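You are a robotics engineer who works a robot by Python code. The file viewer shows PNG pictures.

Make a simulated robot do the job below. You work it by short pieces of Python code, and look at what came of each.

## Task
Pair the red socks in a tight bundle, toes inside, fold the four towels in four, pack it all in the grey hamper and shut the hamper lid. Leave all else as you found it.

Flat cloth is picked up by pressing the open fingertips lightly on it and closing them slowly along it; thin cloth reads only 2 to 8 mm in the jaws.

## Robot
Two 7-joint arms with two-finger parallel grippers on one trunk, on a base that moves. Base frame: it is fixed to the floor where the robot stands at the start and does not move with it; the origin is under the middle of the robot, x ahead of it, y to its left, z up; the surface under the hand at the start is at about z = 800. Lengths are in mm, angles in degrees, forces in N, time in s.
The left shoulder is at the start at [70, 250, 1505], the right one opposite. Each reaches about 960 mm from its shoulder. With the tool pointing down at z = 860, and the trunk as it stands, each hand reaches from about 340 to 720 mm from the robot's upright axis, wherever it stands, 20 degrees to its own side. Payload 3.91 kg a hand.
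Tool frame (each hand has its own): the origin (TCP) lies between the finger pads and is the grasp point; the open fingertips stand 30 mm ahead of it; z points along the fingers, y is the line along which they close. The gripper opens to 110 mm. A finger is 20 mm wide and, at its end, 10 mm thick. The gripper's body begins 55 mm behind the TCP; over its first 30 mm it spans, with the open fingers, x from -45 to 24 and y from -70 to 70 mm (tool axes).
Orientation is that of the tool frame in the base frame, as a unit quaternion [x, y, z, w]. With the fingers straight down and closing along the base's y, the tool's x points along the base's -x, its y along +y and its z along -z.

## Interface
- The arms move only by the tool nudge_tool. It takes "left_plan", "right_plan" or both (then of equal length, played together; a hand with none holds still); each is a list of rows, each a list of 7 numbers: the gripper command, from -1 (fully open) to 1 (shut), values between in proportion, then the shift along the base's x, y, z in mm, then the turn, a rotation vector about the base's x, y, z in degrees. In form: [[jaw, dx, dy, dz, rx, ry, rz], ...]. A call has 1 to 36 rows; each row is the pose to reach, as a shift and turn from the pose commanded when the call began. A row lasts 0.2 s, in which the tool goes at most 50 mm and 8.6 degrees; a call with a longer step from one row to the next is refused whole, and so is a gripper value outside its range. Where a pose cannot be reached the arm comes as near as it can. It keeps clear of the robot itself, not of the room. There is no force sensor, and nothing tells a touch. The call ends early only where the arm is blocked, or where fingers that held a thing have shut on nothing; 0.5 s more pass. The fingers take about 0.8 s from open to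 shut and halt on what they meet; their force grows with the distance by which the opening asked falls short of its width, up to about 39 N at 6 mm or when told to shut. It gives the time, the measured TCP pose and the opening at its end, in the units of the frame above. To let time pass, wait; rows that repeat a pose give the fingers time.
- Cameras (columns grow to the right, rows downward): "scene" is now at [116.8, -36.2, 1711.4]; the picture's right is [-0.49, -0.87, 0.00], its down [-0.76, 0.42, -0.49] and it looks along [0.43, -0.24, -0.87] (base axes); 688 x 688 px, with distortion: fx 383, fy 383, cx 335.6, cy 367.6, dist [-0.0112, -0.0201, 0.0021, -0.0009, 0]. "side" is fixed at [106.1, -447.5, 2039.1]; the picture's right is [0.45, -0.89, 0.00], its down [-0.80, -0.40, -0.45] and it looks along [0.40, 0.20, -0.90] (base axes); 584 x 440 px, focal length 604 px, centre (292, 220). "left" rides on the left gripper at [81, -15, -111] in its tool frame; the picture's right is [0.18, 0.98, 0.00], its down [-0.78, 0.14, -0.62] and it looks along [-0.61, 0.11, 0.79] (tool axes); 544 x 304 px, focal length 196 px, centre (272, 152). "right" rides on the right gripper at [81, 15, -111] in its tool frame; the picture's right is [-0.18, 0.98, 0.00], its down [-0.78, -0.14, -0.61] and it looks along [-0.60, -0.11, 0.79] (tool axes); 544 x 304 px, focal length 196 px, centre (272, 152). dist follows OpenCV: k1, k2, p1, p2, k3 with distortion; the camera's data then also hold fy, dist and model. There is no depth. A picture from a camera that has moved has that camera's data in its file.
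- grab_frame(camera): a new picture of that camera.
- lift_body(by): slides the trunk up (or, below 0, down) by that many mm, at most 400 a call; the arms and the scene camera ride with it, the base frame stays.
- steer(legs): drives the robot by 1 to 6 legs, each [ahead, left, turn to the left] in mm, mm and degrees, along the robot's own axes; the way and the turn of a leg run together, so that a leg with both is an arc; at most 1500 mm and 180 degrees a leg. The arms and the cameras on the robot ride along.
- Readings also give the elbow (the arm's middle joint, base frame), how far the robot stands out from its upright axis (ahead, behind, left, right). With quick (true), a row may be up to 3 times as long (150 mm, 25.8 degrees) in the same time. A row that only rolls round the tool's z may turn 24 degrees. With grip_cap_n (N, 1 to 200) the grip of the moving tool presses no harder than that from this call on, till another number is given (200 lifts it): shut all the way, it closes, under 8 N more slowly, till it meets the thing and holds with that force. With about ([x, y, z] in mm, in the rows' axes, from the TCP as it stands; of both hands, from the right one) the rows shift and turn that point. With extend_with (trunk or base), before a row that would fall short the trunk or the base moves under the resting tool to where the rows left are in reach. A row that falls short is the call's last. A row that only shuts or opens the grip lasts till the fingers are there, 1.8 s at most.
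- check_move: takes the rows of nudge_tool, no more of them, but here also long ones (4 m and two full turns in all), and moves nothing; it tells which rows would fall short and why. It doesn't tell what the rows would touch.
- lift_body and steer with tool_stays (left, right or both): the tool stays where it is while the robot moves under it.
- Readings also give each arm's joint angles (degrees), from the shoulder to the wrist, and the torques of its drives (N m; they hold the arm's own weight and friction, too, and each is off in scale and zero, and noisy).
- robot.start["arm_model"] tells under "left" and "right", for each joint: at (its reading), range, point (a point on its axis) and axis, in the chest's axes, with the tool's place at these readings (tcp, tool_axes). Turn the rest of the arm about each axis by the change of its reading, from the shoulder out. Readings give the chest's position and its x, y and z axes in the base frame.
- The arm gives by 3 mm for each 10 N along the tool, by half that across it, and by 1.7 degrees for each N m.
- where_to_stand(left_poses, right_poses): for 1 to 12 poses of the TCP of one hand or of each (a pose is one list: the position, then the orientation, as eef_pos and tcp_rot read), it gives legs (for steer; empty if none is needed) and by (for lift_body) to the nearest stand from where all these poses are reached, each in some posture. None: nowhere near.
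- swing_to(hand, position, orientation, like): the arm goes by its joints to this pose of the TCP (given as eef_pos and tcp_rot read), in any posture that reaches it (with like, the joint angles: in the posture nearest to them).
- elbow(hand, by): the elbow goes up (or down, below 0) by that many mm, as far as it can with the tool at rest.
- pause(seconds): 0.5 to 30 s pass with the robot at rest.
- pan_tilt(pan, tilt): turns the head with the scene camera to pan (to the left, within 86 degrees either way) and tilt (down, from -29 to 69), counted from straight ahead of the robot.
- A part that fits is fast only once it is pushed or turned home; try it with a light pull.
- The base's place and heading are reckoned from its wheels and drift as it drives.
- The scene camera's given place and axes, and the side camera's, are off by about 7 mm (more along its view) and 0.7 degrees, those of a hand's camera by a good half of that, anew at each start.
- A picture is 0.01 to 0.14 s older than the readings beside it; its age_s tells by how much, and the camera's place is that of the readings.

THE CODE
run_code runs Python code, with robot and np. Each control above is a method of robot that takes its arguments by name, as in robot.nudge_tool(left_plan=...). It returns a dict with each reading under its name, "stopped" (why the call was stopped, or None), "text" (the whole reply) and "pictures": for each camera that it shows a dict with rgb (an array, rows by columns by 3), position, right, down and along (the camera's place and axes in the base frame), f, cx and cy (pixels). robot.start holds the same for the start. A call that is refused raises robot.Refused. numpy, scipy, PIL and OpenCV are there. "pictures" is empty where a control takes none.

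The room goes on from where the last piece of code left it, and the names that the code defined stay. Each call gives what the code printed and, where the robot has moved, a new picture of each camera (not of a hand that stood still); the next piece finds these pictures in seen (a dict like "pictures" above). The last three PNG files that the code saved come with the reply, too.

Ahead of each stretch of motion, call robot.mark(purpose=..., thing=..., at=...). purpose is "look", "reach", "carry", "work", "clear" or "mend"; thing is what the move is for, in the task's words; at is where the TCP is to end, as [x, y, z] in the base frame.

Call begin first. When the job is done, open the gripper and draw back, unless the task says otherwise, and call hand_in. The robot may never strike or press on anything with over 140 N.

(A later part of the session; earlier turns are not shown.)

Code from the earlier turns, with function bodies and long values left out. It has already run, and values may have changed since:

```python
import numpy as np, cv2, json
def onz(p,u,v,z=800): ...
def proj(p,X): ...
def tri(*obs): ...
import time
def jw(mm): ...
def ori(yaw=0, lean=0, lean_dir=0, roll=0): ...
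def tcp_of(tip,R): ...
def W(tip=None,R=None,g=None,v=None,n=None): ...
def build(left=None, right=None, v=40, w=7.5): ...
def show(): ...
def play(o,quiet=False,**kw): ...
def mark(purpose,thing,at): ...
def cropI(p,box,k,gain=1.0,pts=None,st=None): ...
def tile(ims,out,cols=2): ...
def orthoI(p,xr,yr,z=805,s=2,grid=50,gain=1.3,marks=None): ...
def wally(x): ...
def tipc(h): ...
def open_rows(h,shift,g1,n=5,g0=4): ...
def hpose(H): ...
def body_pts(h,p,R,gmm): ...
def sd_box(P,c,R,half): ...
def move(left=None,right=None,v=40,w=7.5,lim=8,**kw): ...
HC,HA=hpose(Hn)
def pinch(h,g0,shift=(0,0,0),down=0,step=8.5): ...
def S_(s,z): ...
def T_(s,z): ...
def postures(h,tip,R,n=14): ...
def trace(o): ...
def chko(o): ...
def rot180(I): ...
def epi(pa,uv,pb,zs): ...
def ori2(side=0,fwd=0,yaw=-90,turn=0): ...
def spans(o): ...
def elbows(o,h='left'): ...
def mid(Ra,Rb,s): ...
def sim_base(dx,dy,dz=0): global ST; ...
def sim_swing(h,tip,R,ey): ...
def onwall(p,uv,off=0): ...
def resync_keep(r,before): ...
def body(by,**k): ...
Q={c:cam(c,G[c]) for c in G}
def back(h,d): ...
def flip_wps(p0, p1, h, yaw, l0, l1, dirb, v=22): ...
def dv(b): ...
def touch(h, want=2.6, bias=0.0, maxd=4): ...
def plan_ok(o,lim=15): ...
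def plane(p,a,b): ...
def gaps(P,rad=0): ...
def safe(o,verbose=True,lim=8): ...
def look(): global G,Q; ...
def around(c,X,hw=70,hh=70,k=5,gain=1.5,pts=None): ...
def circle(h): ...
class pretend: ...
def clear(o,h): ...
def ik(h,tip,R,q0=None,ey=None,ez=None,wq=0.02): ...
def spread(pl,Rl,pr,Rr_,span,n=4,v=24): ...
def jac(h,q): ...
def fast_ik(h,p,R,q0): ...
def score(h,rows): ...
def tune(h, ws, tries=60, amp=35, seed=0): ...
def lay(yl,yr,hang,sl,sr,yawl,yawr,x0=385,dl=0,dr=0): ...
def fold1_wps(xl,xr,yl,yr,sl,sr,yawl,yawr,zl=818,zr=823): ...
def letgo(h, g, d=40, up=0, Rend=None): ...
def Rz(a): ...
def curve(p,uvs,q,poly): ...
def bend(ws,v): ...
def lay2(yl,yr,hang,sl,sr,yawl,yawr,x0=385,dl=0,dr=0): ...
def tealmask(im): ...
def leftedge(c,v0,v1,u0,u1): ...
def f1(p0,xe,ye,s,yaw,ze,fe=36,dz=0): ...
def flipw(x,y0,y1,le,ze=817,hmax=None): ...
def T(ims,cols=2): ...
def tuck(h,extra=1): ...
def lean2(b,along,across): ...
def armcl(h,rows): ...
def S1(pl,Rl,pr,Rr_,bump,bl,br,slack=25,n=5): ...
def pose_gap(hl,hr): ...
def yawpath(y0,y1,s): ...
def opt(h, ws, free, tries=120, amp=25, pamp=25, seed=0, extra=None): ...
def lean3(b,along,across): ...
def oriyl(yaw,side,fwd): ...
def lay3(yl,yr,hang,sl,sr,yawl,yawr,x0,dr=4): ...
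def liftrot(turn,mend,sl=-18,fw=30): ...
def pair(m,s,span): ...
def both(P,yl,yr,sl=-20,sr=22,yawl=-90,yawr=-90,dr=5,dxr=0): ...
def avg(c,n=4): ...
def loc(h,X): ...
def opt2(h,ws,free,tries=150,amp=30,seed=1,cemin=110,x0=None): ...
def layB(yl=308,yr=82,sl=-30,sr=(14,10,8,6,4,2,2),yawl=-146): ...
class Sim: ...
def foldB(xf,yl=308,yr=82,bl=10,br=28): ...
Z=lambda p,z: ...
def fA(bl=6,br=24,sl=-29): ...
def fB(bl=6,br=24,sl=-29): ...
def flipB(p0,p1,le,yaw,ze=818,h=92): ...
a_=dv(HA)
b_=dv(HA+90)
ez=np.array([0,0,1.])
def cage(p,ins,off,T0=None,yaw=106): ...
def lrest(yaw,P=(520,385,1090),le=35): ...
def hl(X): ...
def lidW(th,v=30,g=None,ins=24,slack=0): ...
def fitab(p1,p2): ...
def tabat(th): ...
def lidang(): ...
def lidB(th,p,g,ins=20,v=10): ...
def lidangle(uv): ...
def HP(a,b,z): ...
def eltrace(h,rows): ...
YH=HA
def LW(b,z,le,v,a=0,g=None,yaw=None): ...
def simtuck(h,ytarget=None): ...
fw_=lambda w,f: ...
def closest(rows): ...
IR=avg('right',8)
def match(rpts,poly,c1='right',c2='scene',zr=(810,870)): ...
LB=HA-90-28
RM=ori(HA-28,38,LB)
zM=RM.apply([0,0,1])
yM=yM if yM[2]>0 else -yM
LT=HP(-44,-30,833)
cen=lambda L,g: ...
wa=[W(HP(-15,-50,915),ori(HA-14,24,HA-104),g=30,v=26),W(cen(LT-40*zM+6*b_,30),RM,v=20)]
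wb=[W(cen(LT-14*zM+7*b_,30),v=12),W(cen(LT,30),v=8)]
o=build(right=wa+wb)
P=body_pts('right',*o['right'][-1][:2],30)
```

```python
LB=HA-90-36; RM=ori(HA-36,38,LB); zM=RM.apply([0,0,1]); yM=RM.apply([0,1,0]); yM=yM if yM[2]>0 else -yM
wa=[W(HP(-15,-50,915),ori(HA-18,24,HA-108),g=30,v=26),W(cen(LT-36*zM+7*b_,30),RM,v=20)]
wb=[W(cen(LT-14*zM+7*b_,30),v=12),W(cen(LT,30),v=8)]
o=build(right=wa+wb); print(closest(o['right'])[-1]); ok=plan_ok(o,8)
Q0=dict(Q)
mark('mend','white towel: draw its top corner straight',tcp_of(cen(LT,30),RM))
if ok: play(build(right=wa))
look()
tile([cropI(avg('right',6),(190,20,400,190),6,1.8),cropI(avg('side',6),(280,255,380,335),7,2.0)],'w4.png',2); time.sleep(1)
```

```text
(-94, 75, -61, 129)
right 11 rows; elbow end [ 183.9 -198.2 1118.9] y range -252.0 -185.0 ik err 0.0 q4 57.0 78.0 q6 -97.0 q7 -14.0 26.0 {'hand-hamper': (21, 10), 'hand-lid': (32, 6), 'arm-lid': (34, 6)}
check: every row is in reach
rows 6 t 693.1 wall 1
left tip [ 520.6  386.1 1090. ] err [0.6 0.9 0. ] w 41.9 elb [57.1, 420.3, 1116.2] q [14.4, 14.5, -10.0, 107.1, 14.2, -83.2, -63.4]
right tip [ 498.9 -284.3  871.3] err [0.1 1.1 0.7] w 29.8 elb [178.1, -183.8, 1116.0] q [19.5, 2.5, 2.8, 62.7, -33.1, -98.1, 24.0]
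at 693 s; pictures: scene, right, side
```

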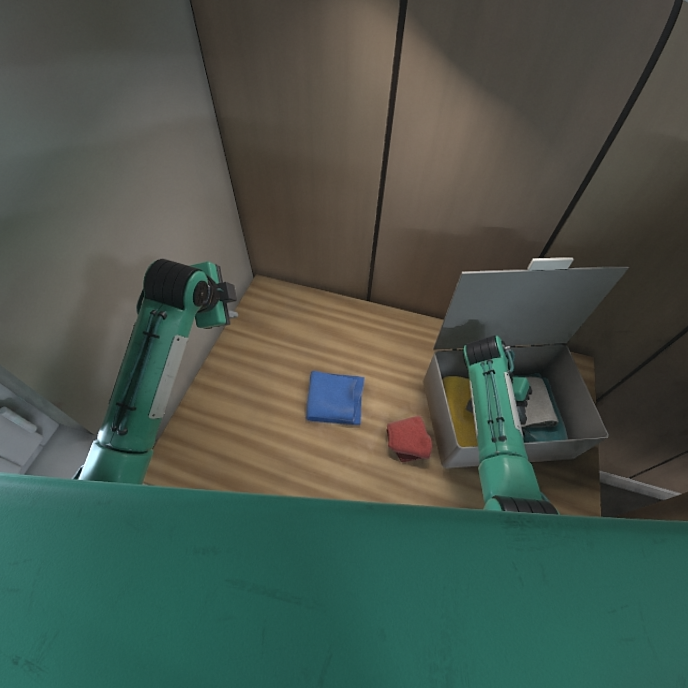

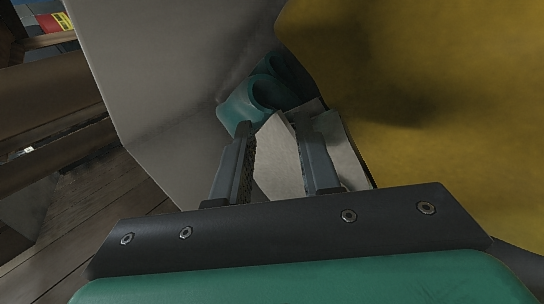

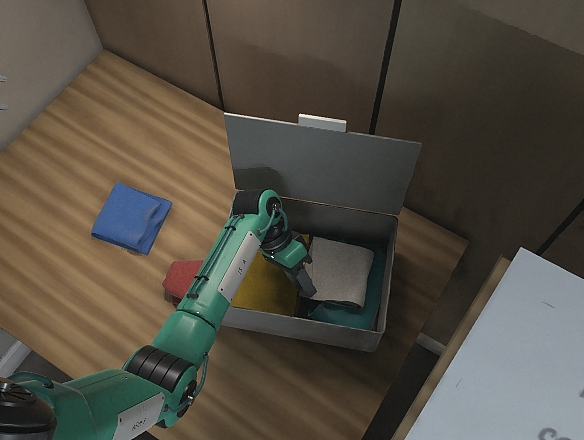

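```python
cropI(avg('right',6),(200,40,390,195),7,2.2).save('w5.png')
```

```text
at 693 s; pictures: w5.png
```

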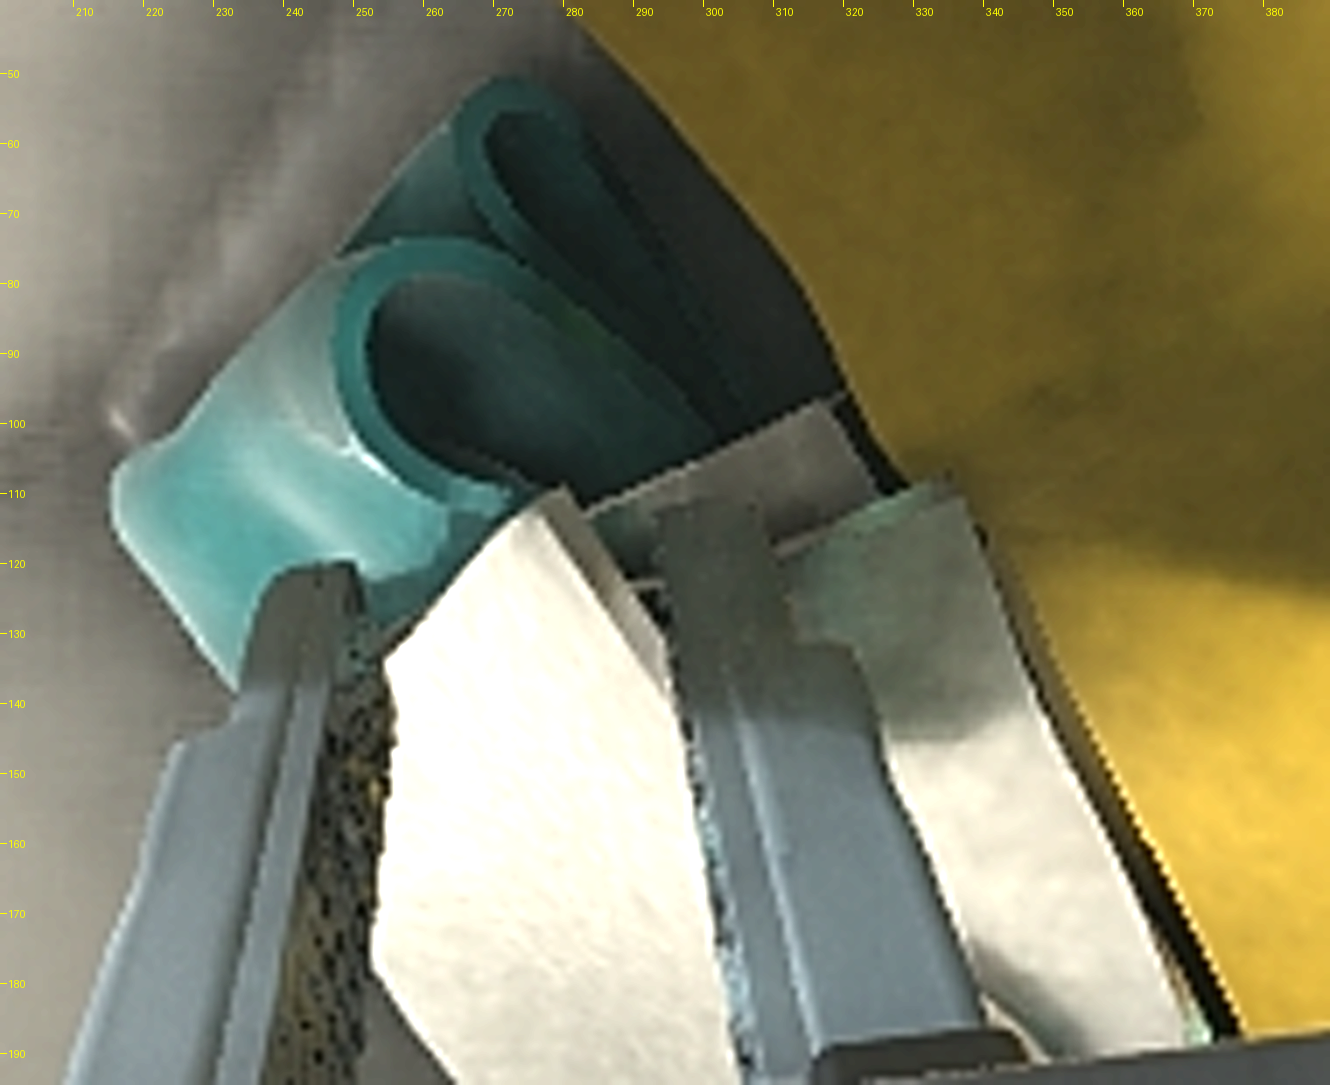

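```python
C={}
for nm,a0,a1 in(('top',(359.5,4),(277,112)),('mid',(394.5,29.5),(336.5,110)),('low',(381,11),(317,97))):
    X,err=tri((Q0['right'],*a0),(Q['right'],*a1)); C[nm]=X; print(nm,hl(X),err)
def match2(rpts,poly,zr=(805,870)):
    poly=np.array(poly,float); D=np.vstack([np.linspace(poly[i],poly[i+1],60) for i in range(len(poly)-1)]); out=[]
    for uv in rpts:
        best=min(((np.linalg.norm(D-np.array(proj(Q0['right'],onz(Q['right'],*uv,z))),axis=1).min(),z) for z in np.arange(*zr,0.5)))
        out.append(hl(onz(Q['right'],*uv,best[1])).tolist()+[round(float(best[0]),1)])
    return out
print('mid near',match2([(325,114),(312,118.5),(292,123.5)],[(394.5,29.5),(375,27),(360,26.3),(340,25.5)]))
print('top free',match2([(285,124),(294,137)],[(359.5,4),(359,27),(356.5,50)]))
print('top near',match2([(267,120),(256,133)],[(359.5,4),(350,5.5),(335,9.5),(320,15),(300,23)]))
print('low near',match2([(300,105),(284,113)],[(381,11),(360,11.5),(330,15)]))
xM=RM.apply([1,0,0])
for nm in C: print(nm,'in finger frame x,y,z',np.round([(C[nm]-LT)@v for v in(xM,yM,zM)],1))
print(hl(LT+10*xM),hl(LT-10*xM))
```

```text
top [-46.  -18.7 855.9] [0.2, 0.2]
mid [-20.4  15.9 838.2] [0.4, 0.4]
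low [-36.1   3.4 831.9] [0.1, 0.1]
mid near [[-22.6, 7.3, 840.5, 0.1], [-25.5, -0.6, 846.5, 0.1], [-29.8, -23.7, 845.0, 0.1]]
top free [[-34.1, -18.1, 857.0, 0.1], [-21.0, -17.9, 857.5, 0.2]]
top near [[-45.3, -39.2, 853.0, 0.1], [-41.5, -62.9, 855.5, 0.1]]
low near [[-38.6, -14.3, 833.5, 0.0], [-40.6, -42.2, 828.0, 0.9]]
top in finger frame x,y,z [  8.3   7.8 -22.9]
mid in finger frame x,y,z [  7.9 -37.  -35.5]
low in finger frame x,y,z [ 13.2 -25.7 -18.6]
[-52.1 -24.1 833. ] [-35.9 -35.9 833. ]
at 693 s; pictures: none, as the robot has not moved
```

```python
LT=HP(-46,-29,842)
ws=[W(cen(HP(-43,-7,855),30),v=12),W(cen(HP(-46,-9,845),30),v=10),W(cen(LT,30),v=11)]
o=build(right=ws); 
if plan_ok(o,8): play(o)
look(); cropI(avg('right',6),(200,60,390,200),6,2.2).save('w6.png')
```

```text
right 5 rows; elbow end [ 178.7 -196.9 1117.3] y range -197.0 -186.0 ik err 0.0 q4 59.0 62.0 q6 -97.0 q7 24.0 25.0 {'hand-hamper': (20, 3), 'hand-lid': (37, 0), 'arm-lid': (42, 0)}
check: every row is in reach
rows 5 t 694.5 wall 3
left tip [ 520.2  385.4 1090.2] err [0.2 0.2 0.2] w 41.9 elb [57.1, 420.3, 1116.2] q [14.5, 14.6, -10.0, 107.0, 14.2, -83.2, -63.4]
right tip [ 491.3 -312.4  851.7] err [0.4 0.1 0.4] w 29.8 elb [174.1, -197.9, 1115.0] q [18.6, 4.4, 4.0, 60.5, -32.0, -94.6, 24.1]
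at 695 s; pictures: scene, right, side, w6.png
```

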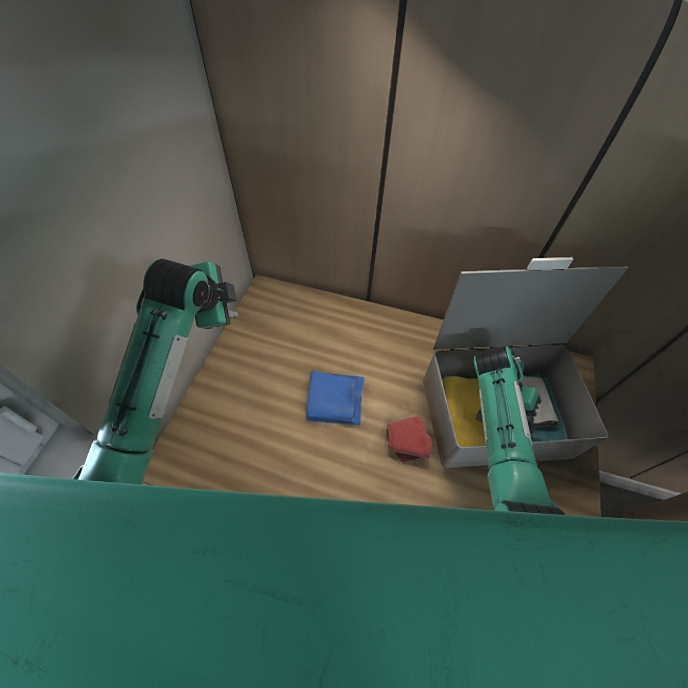

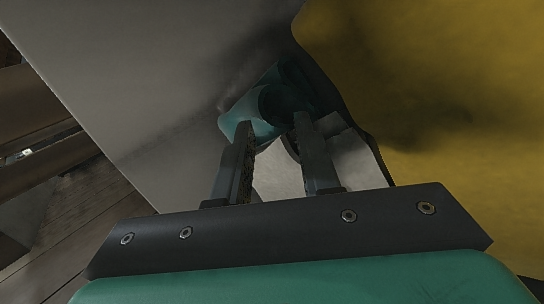

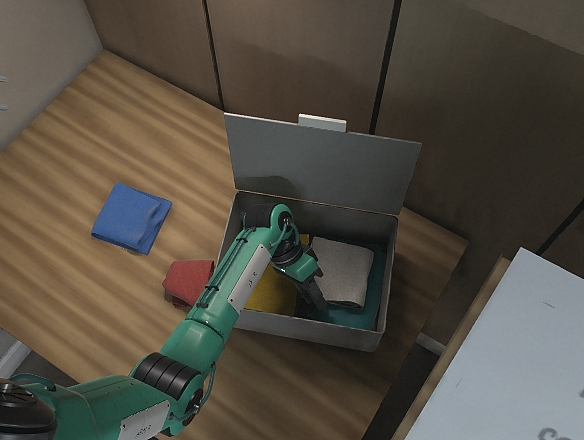

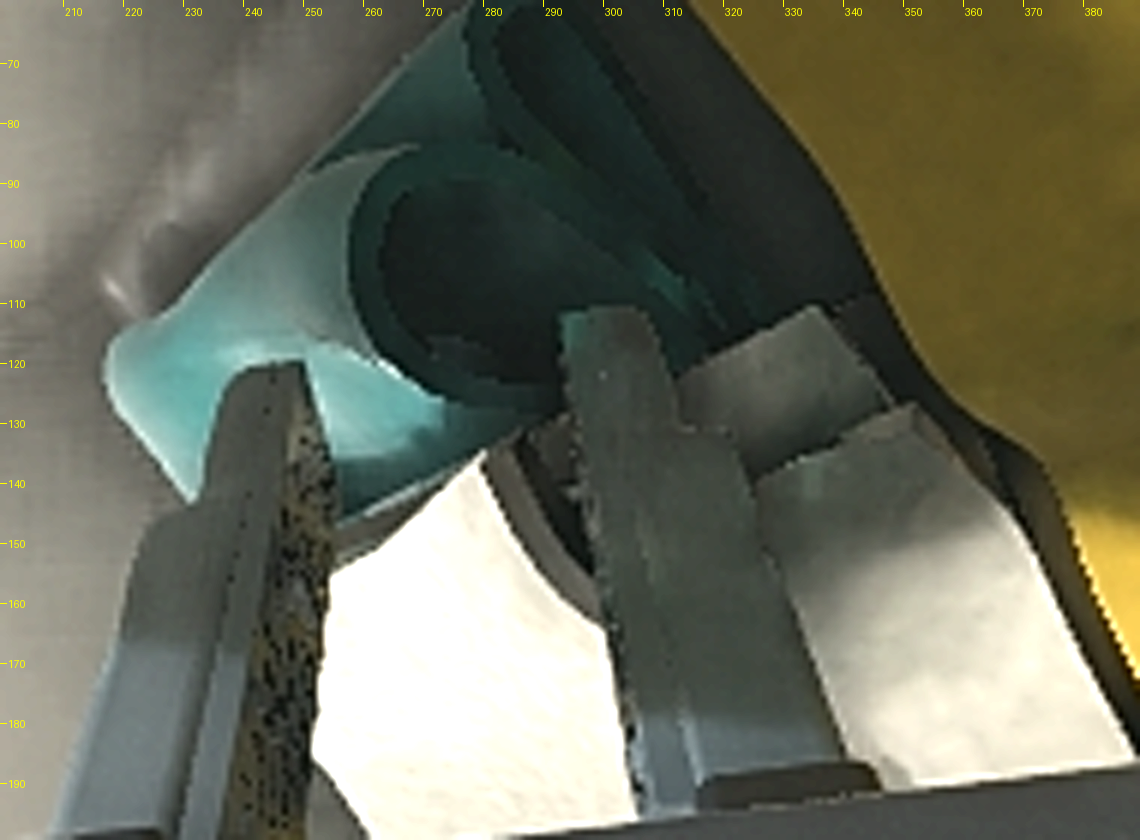

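```python
L2=LT+5*yM+3*zM
p0=tipc('right'); p1=cen(L2,3)
rows=[(tcp_of(p0+(p1-p0)*f,RM),RM,jw(g)) for f,g in((.3,22),(.65,14),(1,0),(1,0))]
play({'right':rows}); look(); cropI(avg('right',6),(200,60,390,200),6,2.2).save('w7.png')
```

```text
rows 4 t 695.4 wall 2
left tip [ 520.2  385.7 1090. ] err [0.2 0.5 0. ] w 41.9 elb [57.1, 420.3, 1116.2] q [14.4, 14.6, -10.0, 107.0, 14.2, -83.2, -63.4]
right tip [ 491.9 -307.5  844.5] err [-0.6  0.5  0.8] w 2.5 elb [177.9, -194.9, 1115.9] q [19.3, 4.0, 3.8, 58.4, -32.2, -93.8, 25.1]
at 696 s; pictures: scene, right, side, w7.png
```

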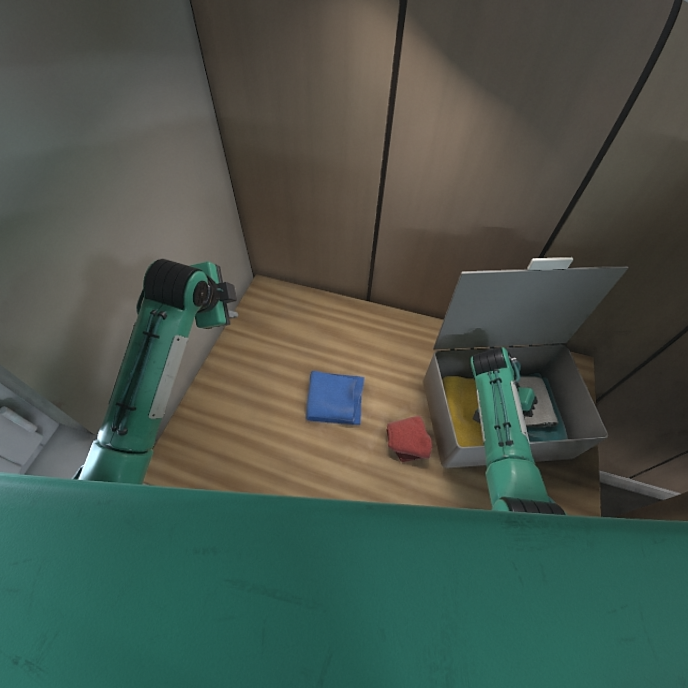

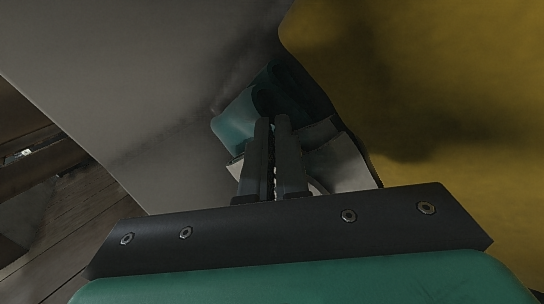

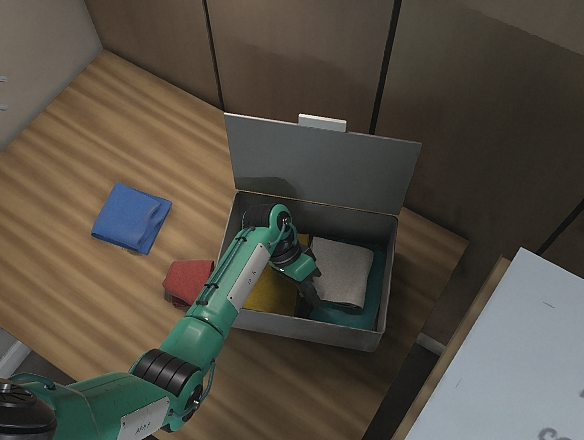

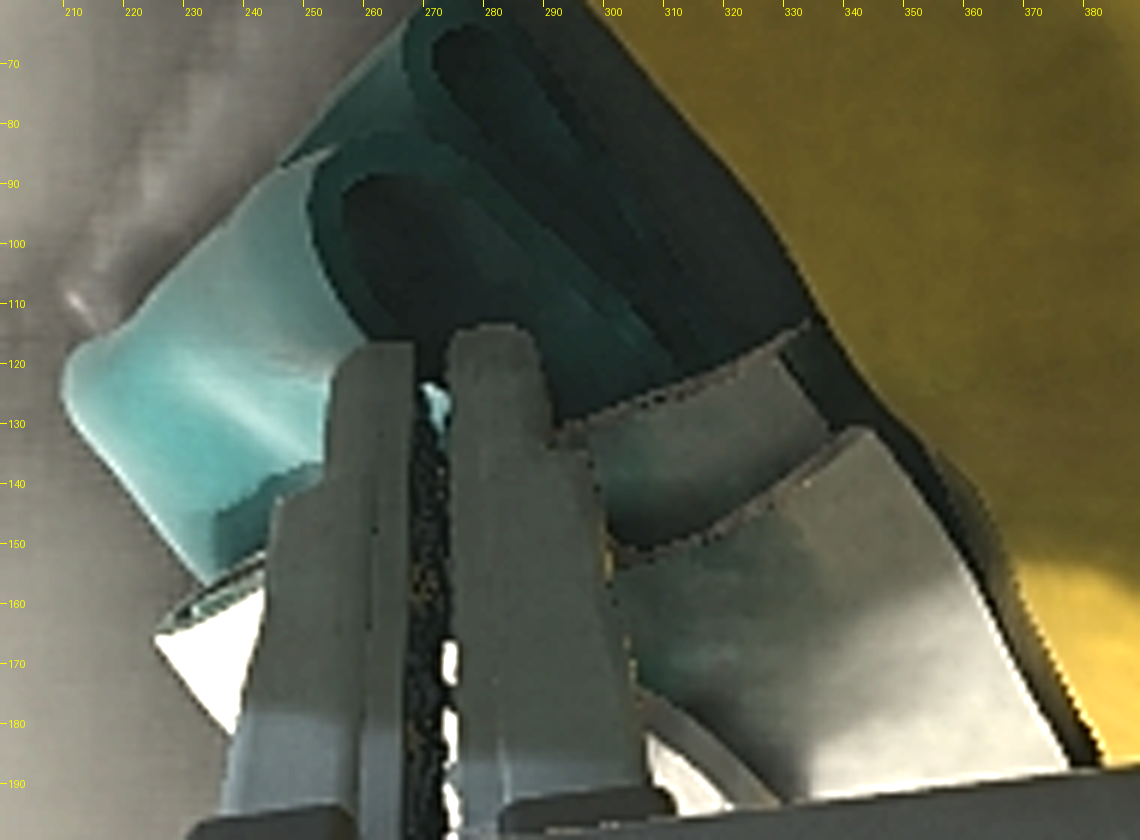

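```python
p0=tipc('right')
o=build(right=[W(p0+3*a_+9*b_+11*ez,v=12),W(p0+9*a_+21*b_+15*ez,v=11),W(p0+13*a_+30*b_+14*ez,v=9)])
if plan_ok(o,8): play(o)
look(); tile([cropI(avg('right',6),(200,60,390,200),5,2.2),cropI(avg('side',6),(290,225,390,330),7,2.0)],'w8.png',2)
```

```text
right 4 rows; elbow end [ 184.6 -177.2 1119.6] y range -191.0 -177.0 ik err 0.0 q4 59.0 59.0 q6 -96.0 q7 25.0 26.0 {'hand-hamper': (20, 3), 'hand-lid': (36, 3), 'arm-hamper': (39, 3), 'arm-lid': (30, 3)}
check: every row is in reach
rows 4 t 696.9 wall 2
left tip [ 520.1  385.9 1090.1] err [0.1 0.7 0.1] w 41.9 elb [57.1, 420.3, 1116.2] q [14.4, 14.6, -10.0, 107.1, 14.2, -83.2, -63.4]
right tip [ 497.5 -275.4  858.1] err [0.7 0.2 0.4] w 2.5 elb [180.8, -179.2, 1118.1] q [20.0, 1.8, 2.6, 59.9, -33.5, -96.7, 25.8]
at 697 s; pictures: scene, right, side, w8.png
```

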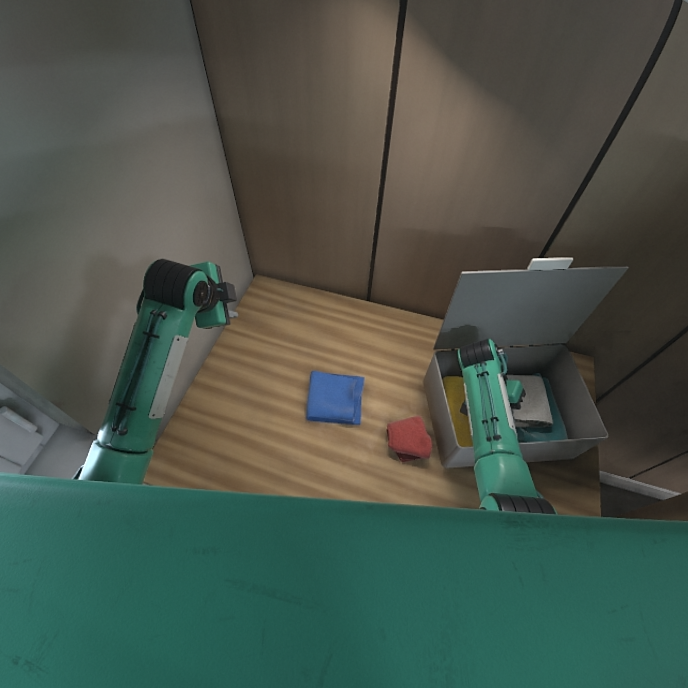

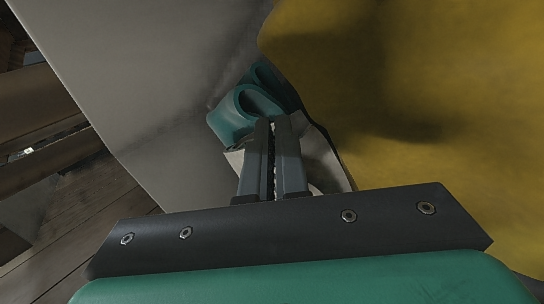

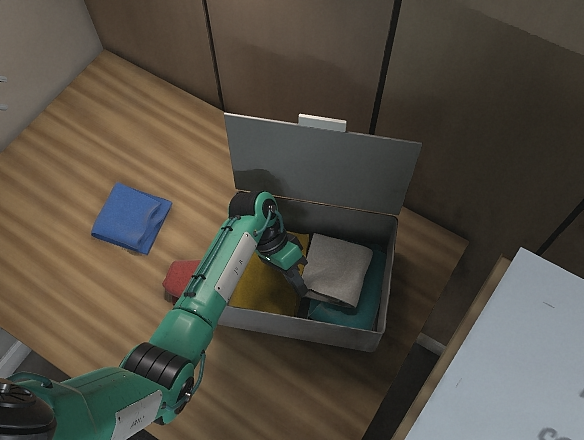

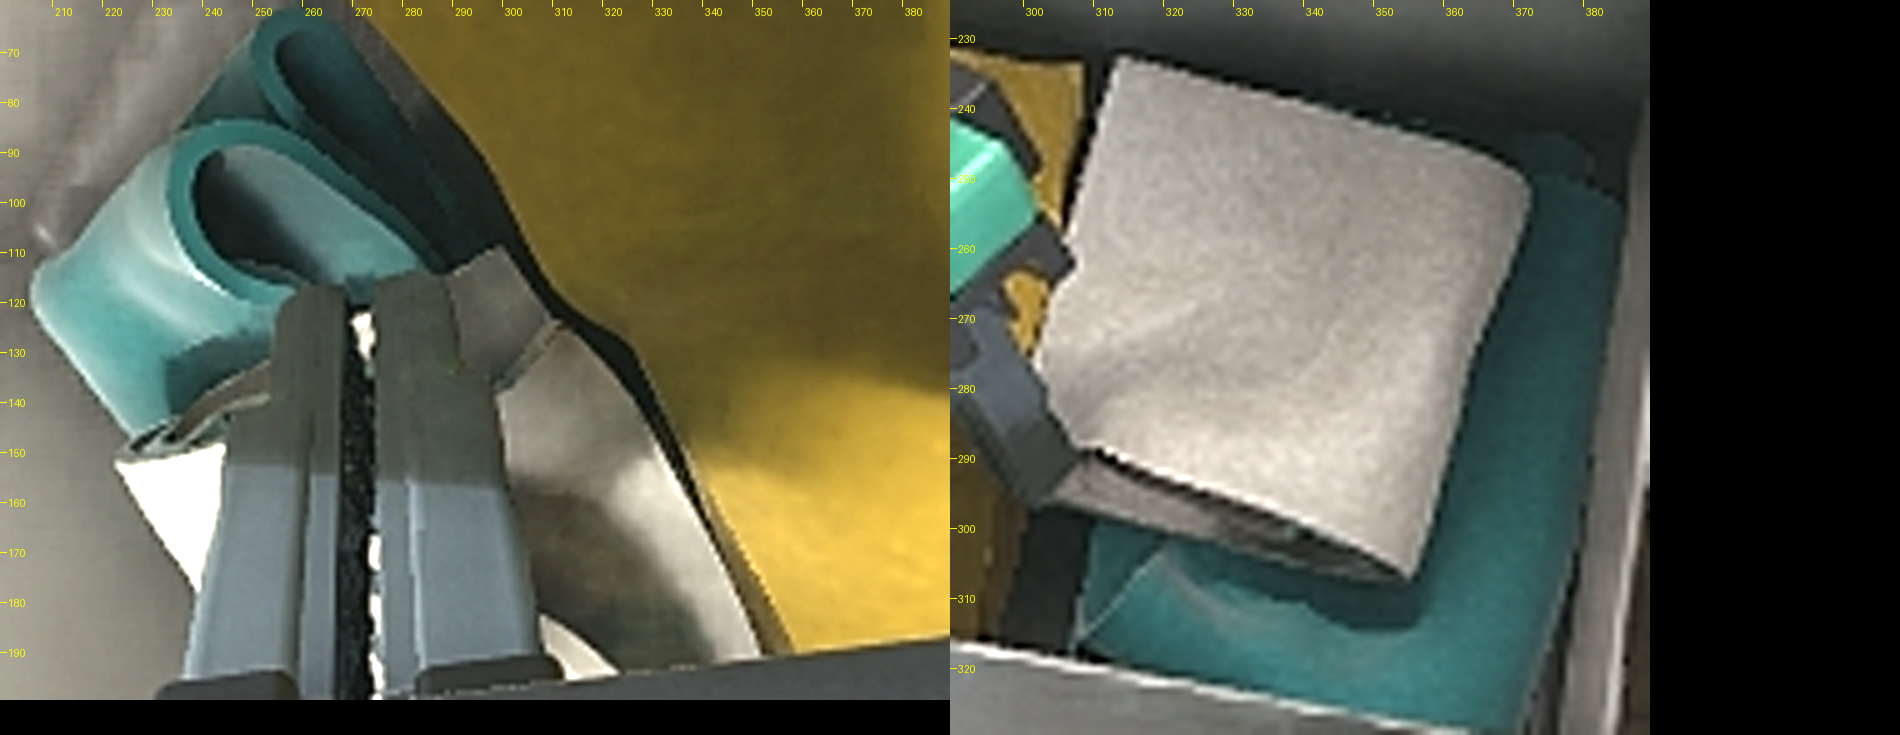

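```python
t0=tipc('right')
PB_=np.array([493,204,0.]); RB=ori(10,12,-80); GB=62
wa=letgo('right',22,30,up=6)(t0,2.5)
wb=[W(HP(-15,70,975),ori(-8,24,-85),g=40,v=32),W([497,-50,1020],ori(2,14,-50),g=GB,v=42),W([495,110,985],ori(8,12,-70),v=42),W(Z(PB_,931),RB,v=30)]
o=build(right=wa+wb); print(eltrace('right',o['right'])[::2]); ok=plan_ok(o,12)
with Sim() as s:
    s.run(o); s.trunk(-75,False); o2=build(right=[W(Z(PB_,806),v=18)]); s.run(o2)
if ok:
    mark('reach','blue towel: its folded edge, to pack it',tcp_of(Z(PB_,810),RB))
    play(o) and body(-75)
look(); tile([orthoI(Q['right'],(390,600),(60,270),815,3.5,20,1.3),cropI(avg('side',6),(225,205,395,335),6,2.0)],'w9.png',2)
```

```text
[[181, -181, 1118], [181, -179, 1118], [160, -172, 1110], [134, -164, 1102], [125, -120, 1105], [120, -79, 1112], [141, -67, 1122], [177, -60, 1138], [214, -52, 1160], [254, -37, 1194]]
right 19 rows; elbow end [ 253.9  -36.6 1193.9] y range -181.0 -37.0 ik err 0.0 q4 49.0 98.0 q6 -106.0 q7 4.0 42.0 {'hand-hamper': (22, 2), 'hand-lid': (26, 3), 'arm-hamper': (44, 0), 'arm-lid': (29, 3)}
hands gap 36
check: every row is in reach
   right 19 {'cl': 22, 'ce': 181, 'err': np.float64(0.2), 'jm': np.float64(9.2), 'q6': 94, 'tot': 323, 'sw': 21, 'el': array([ 254.,  -37., 1194.]), 'q': array([ 38., -15., -46.,  49.,   9., -94.,  42.])}
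  trunk left {'cl': 61, 'ce': 36, 'err': np.float64(0.0), 'jm': np.float64(0.8), 'q6': 83, 'tot': 2, 'sw': 18, 'el': array([  59.,  421., 1041.]), 'q': array([ 15.,  14., -10., 106.,  14., -83., -64.])}
  trunk right {'cl': 174, 'ce': 149, 'err': np.float64(0.9), 'jm': np.float64(3.4), 'q6': 93, 'tot': 12, 'sw': 24, 'el': array([ 260.,  -42., 1122.]), 'q': array([ 39., -14., -49.,  49.,  12., -93.,  44.])}
   right 3 {'cl': 177, 'ce': 152, 'err': np.float64(0.0), 'jm': np.float64(4.6), 'q6': 83, 'tot': 60, 'sw': 35, 'el': array([ 273.,  -32., 1137.]), 'q': array([ 43., -15., -59.,  37.,  22., -83.,  46.])}
rows 19 t 702.1 wall 5
left tip [ 519.9  386.2 1090. ] err [-0.1  1.1  0. ] w 41.9 elb [57.0, 420.0, 1115.0] q [14.5, 14.5, -10.0, 107.2, 14.1, -83.3, -63.4]
right tip [492.9 204.8 931.2] err [-0.1  0.8  0.2] w 61.1 elb [256.0, -43.0, 1191.9] q [38.2, -13.8, -48.2, 50.2, 10.7, -94.3, 42.9]
None [-74.6, 53.1, 1411.3]
at 704 s; pictures: scene, right, left, side
```

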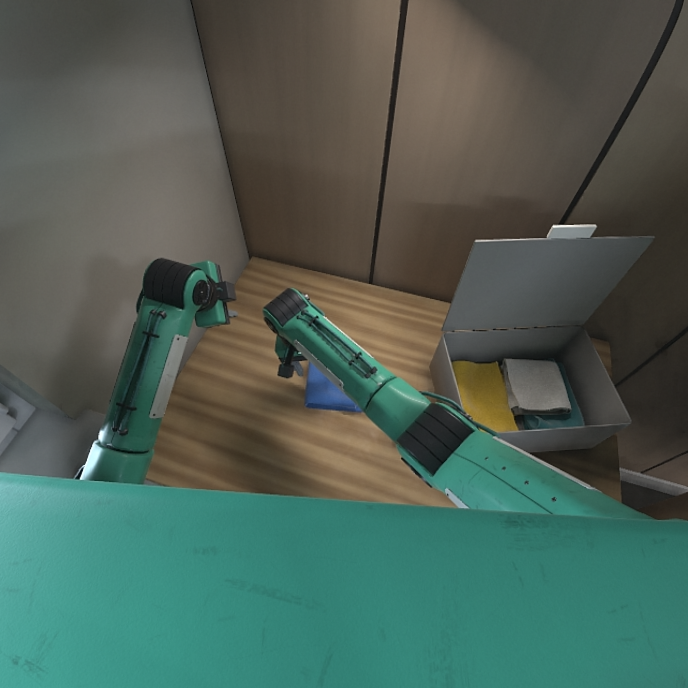

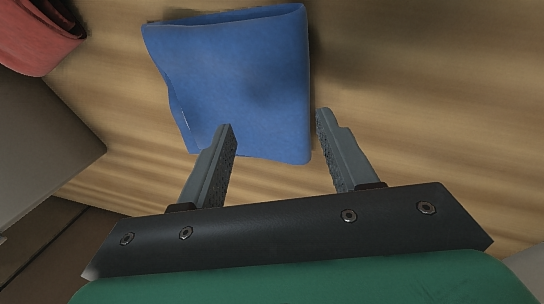

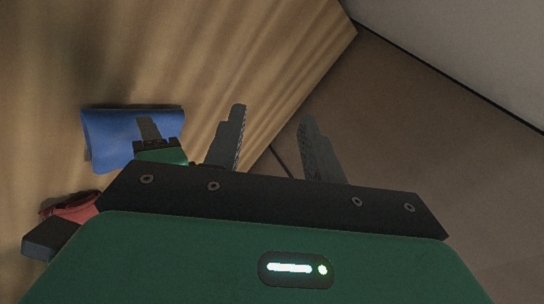

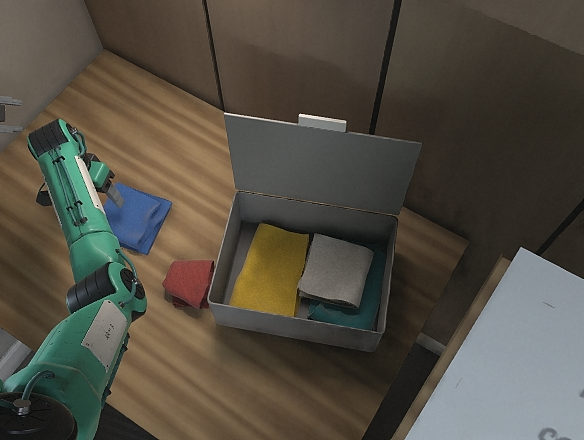

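```python
show()
tile([orthoI(Q['right'],(390,600),(60,270),815,3,20,1.3),cropI(avg('side',6),(280,215,395,335),6,2.0),cropI(avg('scene',6),(490,345,590,440),6,2.0)],'w10.png',3)
```

```text
left tip [ 519.9  386.7 1016. ] err [-0.1  1.6  1. ] w 41.9 elb [56.9, 418.0, 1040.1] q [14.4, 14.2, -9.6, 107.2, 14.0, -83.4, -63.8]
right tip [493.3 204.4 857.3] err [0.2 0.4 1.3] w 61.1 elb [256.0, -43.1, 1116.9] q [38.2, -13.8, -48.3, 50.2, 10.8, -94.3, 42.9]
at 704 s; pictures: none, as the robot has not moved
```

View /workdir/runs/start0/w10.png

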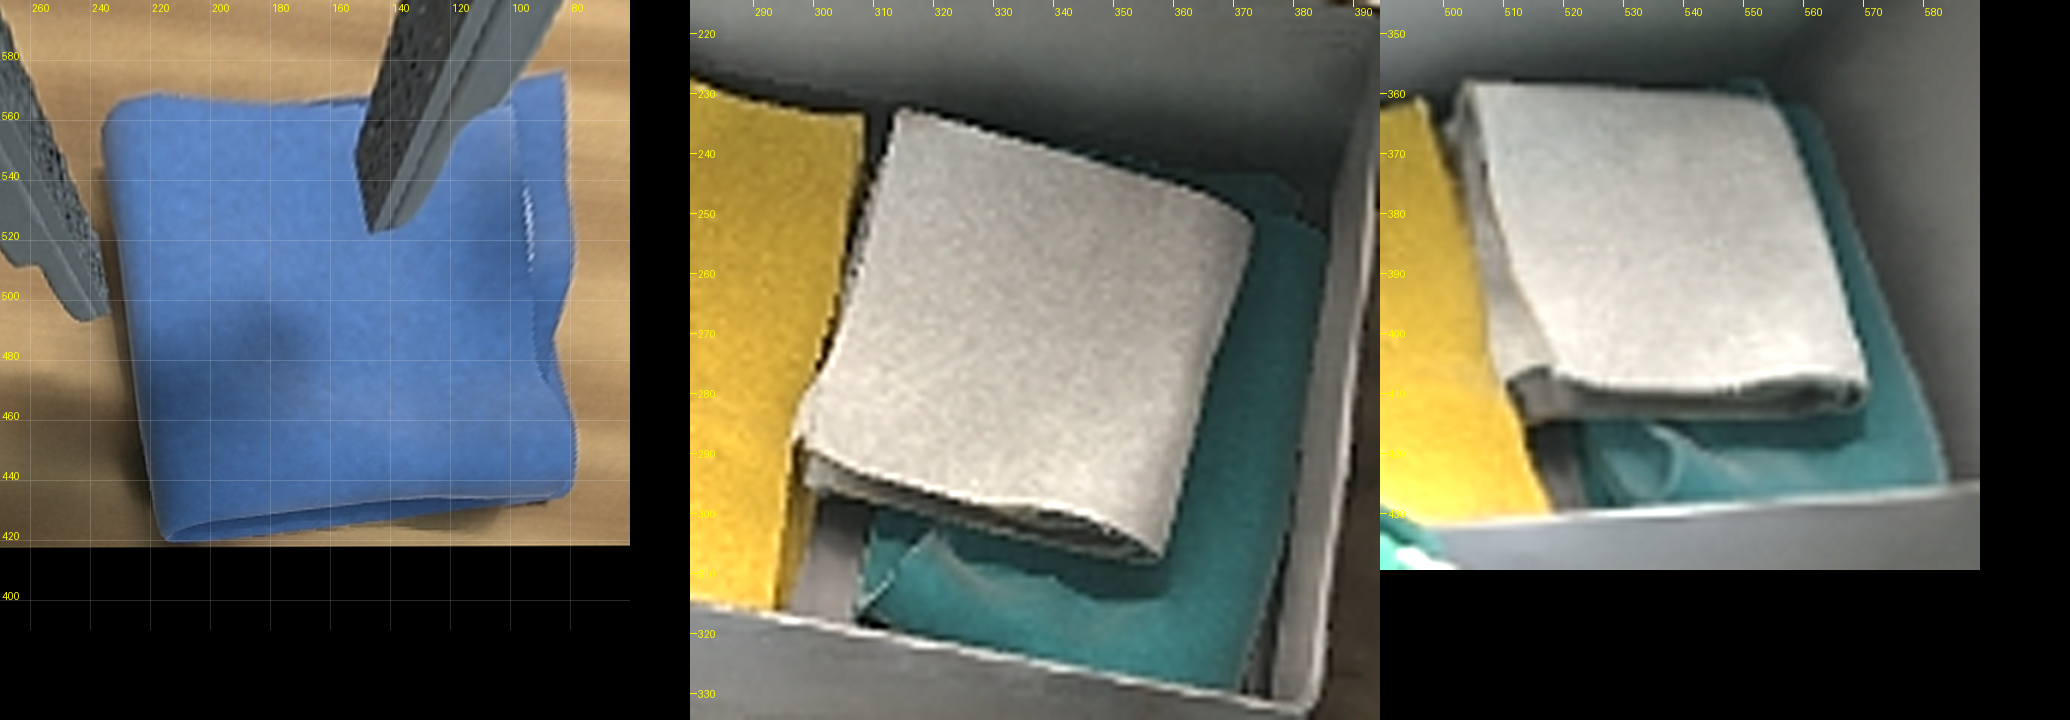

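```python
PB_=np.array([499,205,0.]); ib=dv(-80)
o=build(right=[W(Z(PB_,825),v=18),W(Z(PB_,808),v=8)]); 
if plan_ok(o,12): play(o,quiet=True)
d,e_=touch('right',bias=0.5); print(d,e_)
rows=pinch('right',GB,23*ib+[0,0,-3.5],max(d,0),step=7)
p,R,g=rows[-1]; rows+=[(p+2*ib+[0,0,12],R,1.0),(p+6*ib+[0,0,28],R,1.0),(p+12*ib+[0,0,48],R,1.0)]
mark('carry','blue towel: into the hamper, on the yellow one',tcp_of(HP(10,108,845),ori(YH,28,HA+90)))
play({'right':rows}); look()
cropI(avg('right',3),(120,0,440,220),3,1.4).save('w11.png')
```

```text
right 4 rows; elbow end [ 281.8  -29.8 1146.4] y range -36.0 -30.0 ik err 0.0 q4 35.0 43.0 q6 -89.0 q7 44.0 47.0 {}
hands gap 39
check: every row is in reach
-0.055571977985800824 2.655571977985801
rows 12 t 707.7 wall 6
left tip [ 520.1  387.  1015.1] err [0.1 1.9 0.1] w 41.9 elb [56.9, 418.0, 1040.1] q [14.4, 14.2, -9.6, 107.1, 14.0, -83.4, -63.8]
right tip [505.4 170.9 853.1] err [0.3 0.4 0.6] w 15.8 elb [274.2, -79.9, 1115.9] q [39.8, -7.9, -53.8, 53.7, 18.4, -94.0, 44.6]
at 708 s; pictures: scene, right, side, w11.png
```

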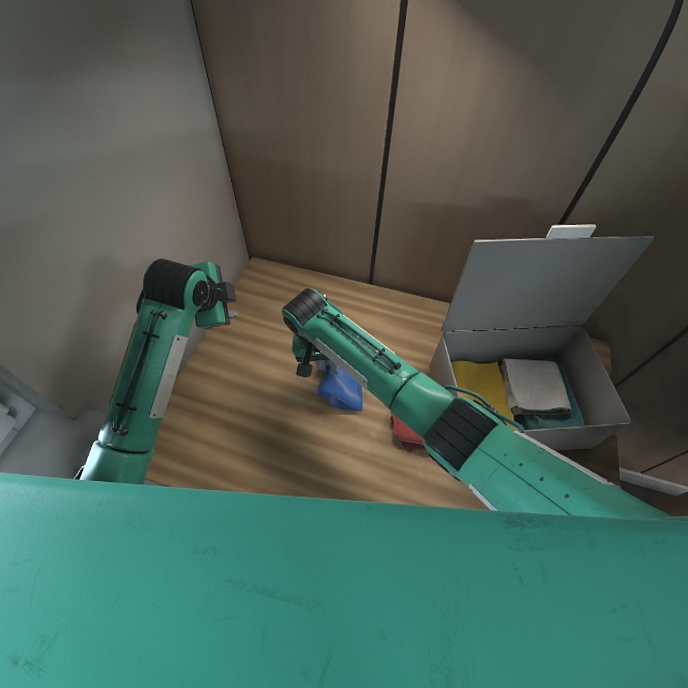

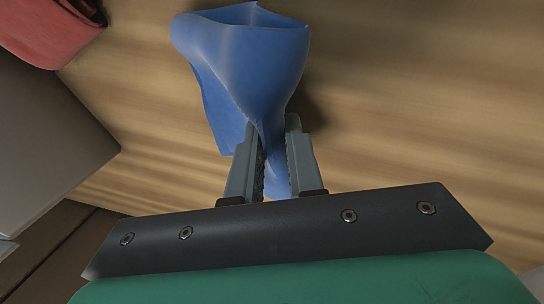

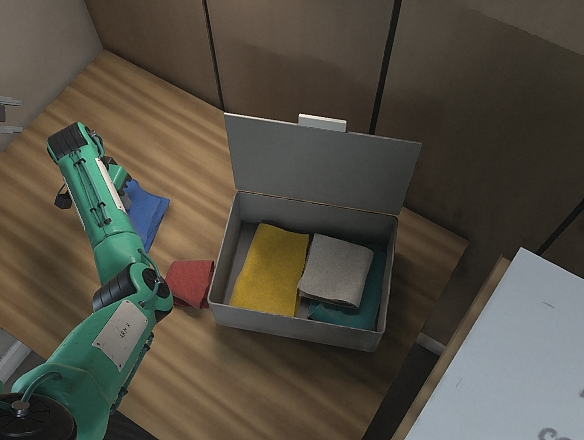

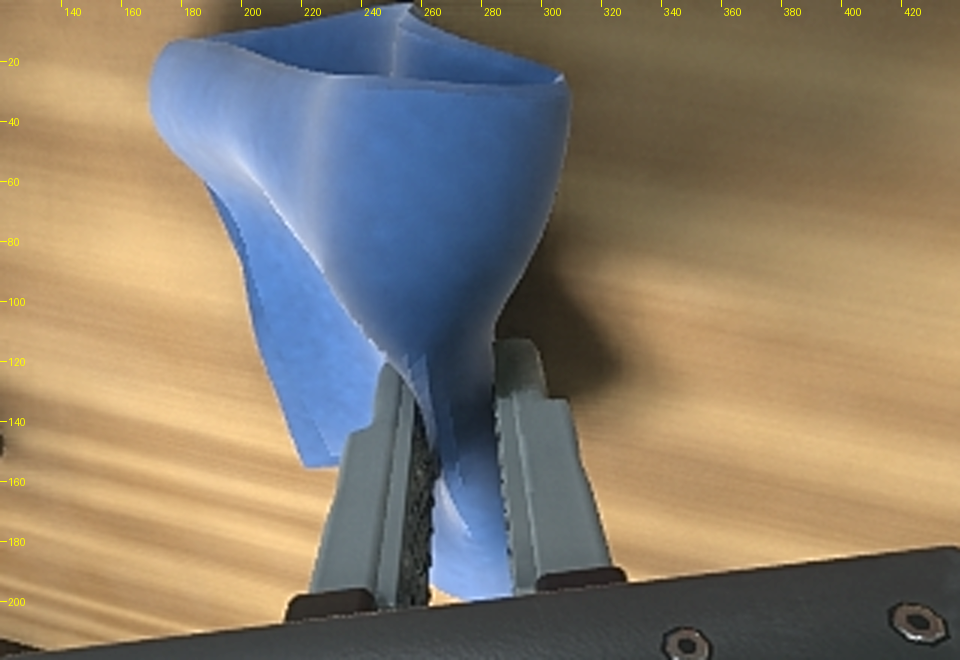

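```python
body(75); show()
ws=[W([508,120,1000],ori(10,14,-40),v=34),W([505,10,1068],ori(10,22,-10),v=40),W([505,-110,1076],ori(12,22,-5),v=40),W(HP(0,20,1046),ori(15,17,-15),v=36),fw_(LW(-40,992,-10,26,a=10),6),fw_(LW(-52,968,-12,18,a=12),1)]
o=build(right=ws); print(eltrace('right',o['right'])[::2]); print(armcl('right',o['right']))
ws2=opt2('right',ws,[0,1,2,3],tries=100,amp=15)
o=build(right=ws2); print(eltrace('right',o['right'])[::2]); print(plan_ok(o,12))
```

```text
None [-74.0, 53.1, 1485.8]
left tip [ 520.2  386.8 1089. ] err [ 0.2  1.7 -1. ] w 41.9 elb [57.0, 418.1, 1114.0] q [14.4, 14.2, -9.6, 107.0, 14.0, -83.3, -63.8]
right tip [505.6 170.8 928.2] err [0.5 0.3 0.7] w 15.8 elb [275.9, -82.0, 1192.0] q [40.2, -7.6, -54.6, 53.9, 19.3, -94.0, 45.0]
[[276, -108, 1184], [273, -169, 1172], [261, -243, 1169], [238, -317, 1175], [210, -386, 1195], [190, -434, 1221], [179, -460, 1241], [187, -458, 1244], [203, -442, 1238]]
{'cl': 8, 'ce': -17, 'err': np.float64(1.0), 'jm': np.float64(9.6), 'q6': 84, 'tot': 296, 'sw': 64, 'el': array([ 214., -431., 1234.]), 'q': array([ 28.,  44., -39.,  83.,  39., -86.,  15.])}
[[16.0, 15.0, -20.0], [4.0, -5.0, 13.0]] ({'cl': 42, 'ce': 17, 'err': np.float64(1.5), 'jm': np.float64(10.4), 'q6': 88, 'tot': 305, 'sw': 57, 'el': array([ 203., -414., 1212.]), 'q': array([ 24.,  41., -31.,  83.,  34., -89.,  11.])}, 18)
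[[274, -114, 1180], [260, -177, 1162], [241, -234, 1153], [219, -287, 1152], [202, -335, 1161], [190, -380, 1179], [185, -410, 1198], [186, -425, 1211], [192, -424, 1214]]
right 18 rows; elbow end [ 203.  -414.  1211.6] y range -428.0 -114.0 ik err 0.0 q4 64.0 106.0 q6 -104.0 q7 11.0 54.0 {'arm-easel': (43, 15), 'upper-easel': (33, 15), 'elbow-easel': (18, 15)}
NOT SAFE
False
at 709 s; pictures: scene, right, left, side
```

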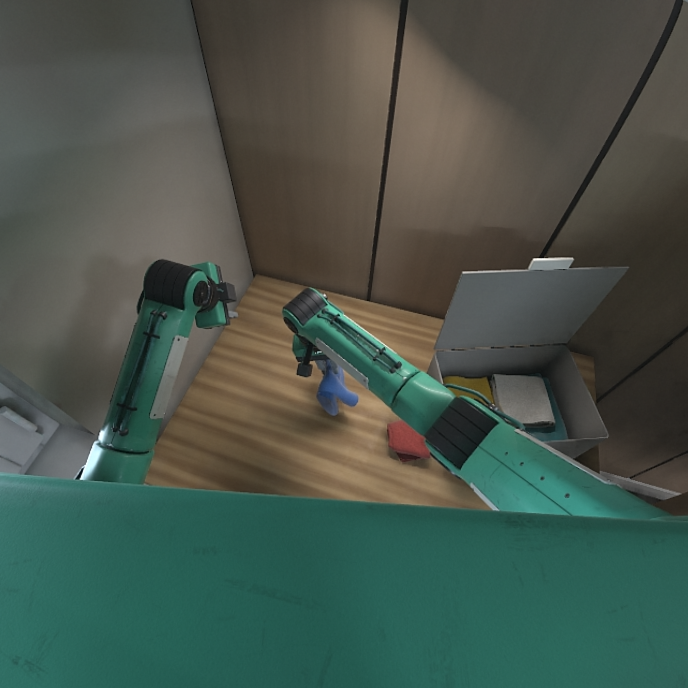

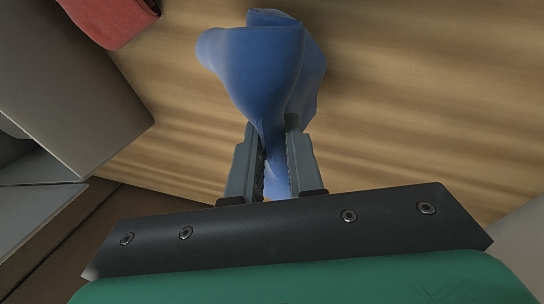

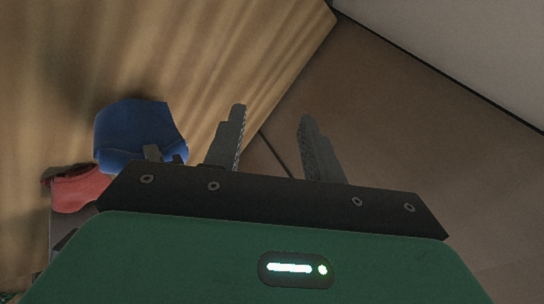

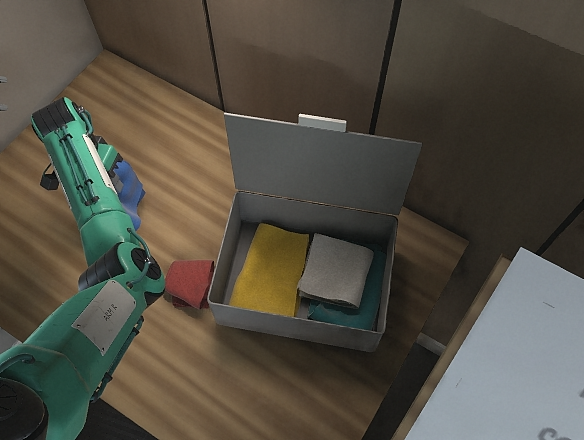

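```python
tuck('right',0)
o=build(right=ws); print(eltrace('right',o['right'])[::2]); print(armcl('right',o['right']))
ws2=opt2('right',ws,[0,1,2,3],tries=80,amp=12)
o=build(right=ws2); print(eltrace('right',o['right'])[::2]); print(plan_ok(o,12))
```

```text
right elbow [ 276.4  -79.1 1192.7] lowest [ 213.   -23.  1171.5]
None [240.0, -54.0, 1175.1] [34.4, -12.9, -39.6, 54.0, 2.9, -95.7, 36.9]
[[234, -75, 1163], [222, -125, 1143], [207, -188, 1130], [185, -253, 1126], [163, -314, 1134], [149, -360, 1149], [145, -389, 1165], [158, -394, 1173], [177, -387, 1177]]
{'cl': 72, 'ce': 47, 'err': np.float64(1.0), 'jm': np.float64(9.5), 'q6': 92, 'tot': 287, 'sw': 45, 'el': array([ 189., -379., 1178.]), 'q': array([ 20.,  34., -19.,  83.,  25., -93.,   3.])}
[[-9.0, 1.0, -11.0], [3.0, -9.0, 0.0]] ({'cl': 72, 'ce': 171, 'err': np.float64(0.7), 'jm': np.float64(9.2), 'q6': 97, 'tot': 348, 'sw': 1, 'el': array([ 181., -206., 1118.]), 'q': array([ 20.,   5.,  16.,  83., -11., -97., -27.])}, 18)
[[234, -71, 1164], [222, -113, 1145], [172, -119, 1120], [133, -120, 1106], [120, -112, 1104], [129, -121, 1105], [148, -156, 1106], [160, -183, 1110], [172, -202, 1115]]
right 18 rows; elbow end [ 180.9 -205.7 1118.4] y range -206.0 -71.0 ik err 0.0 q4 63.0 109.0 q6 -108.0 q7 -28.0 43.0 {}
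check: every row is in reach
True
at 714 s; pictures: scene, side
```

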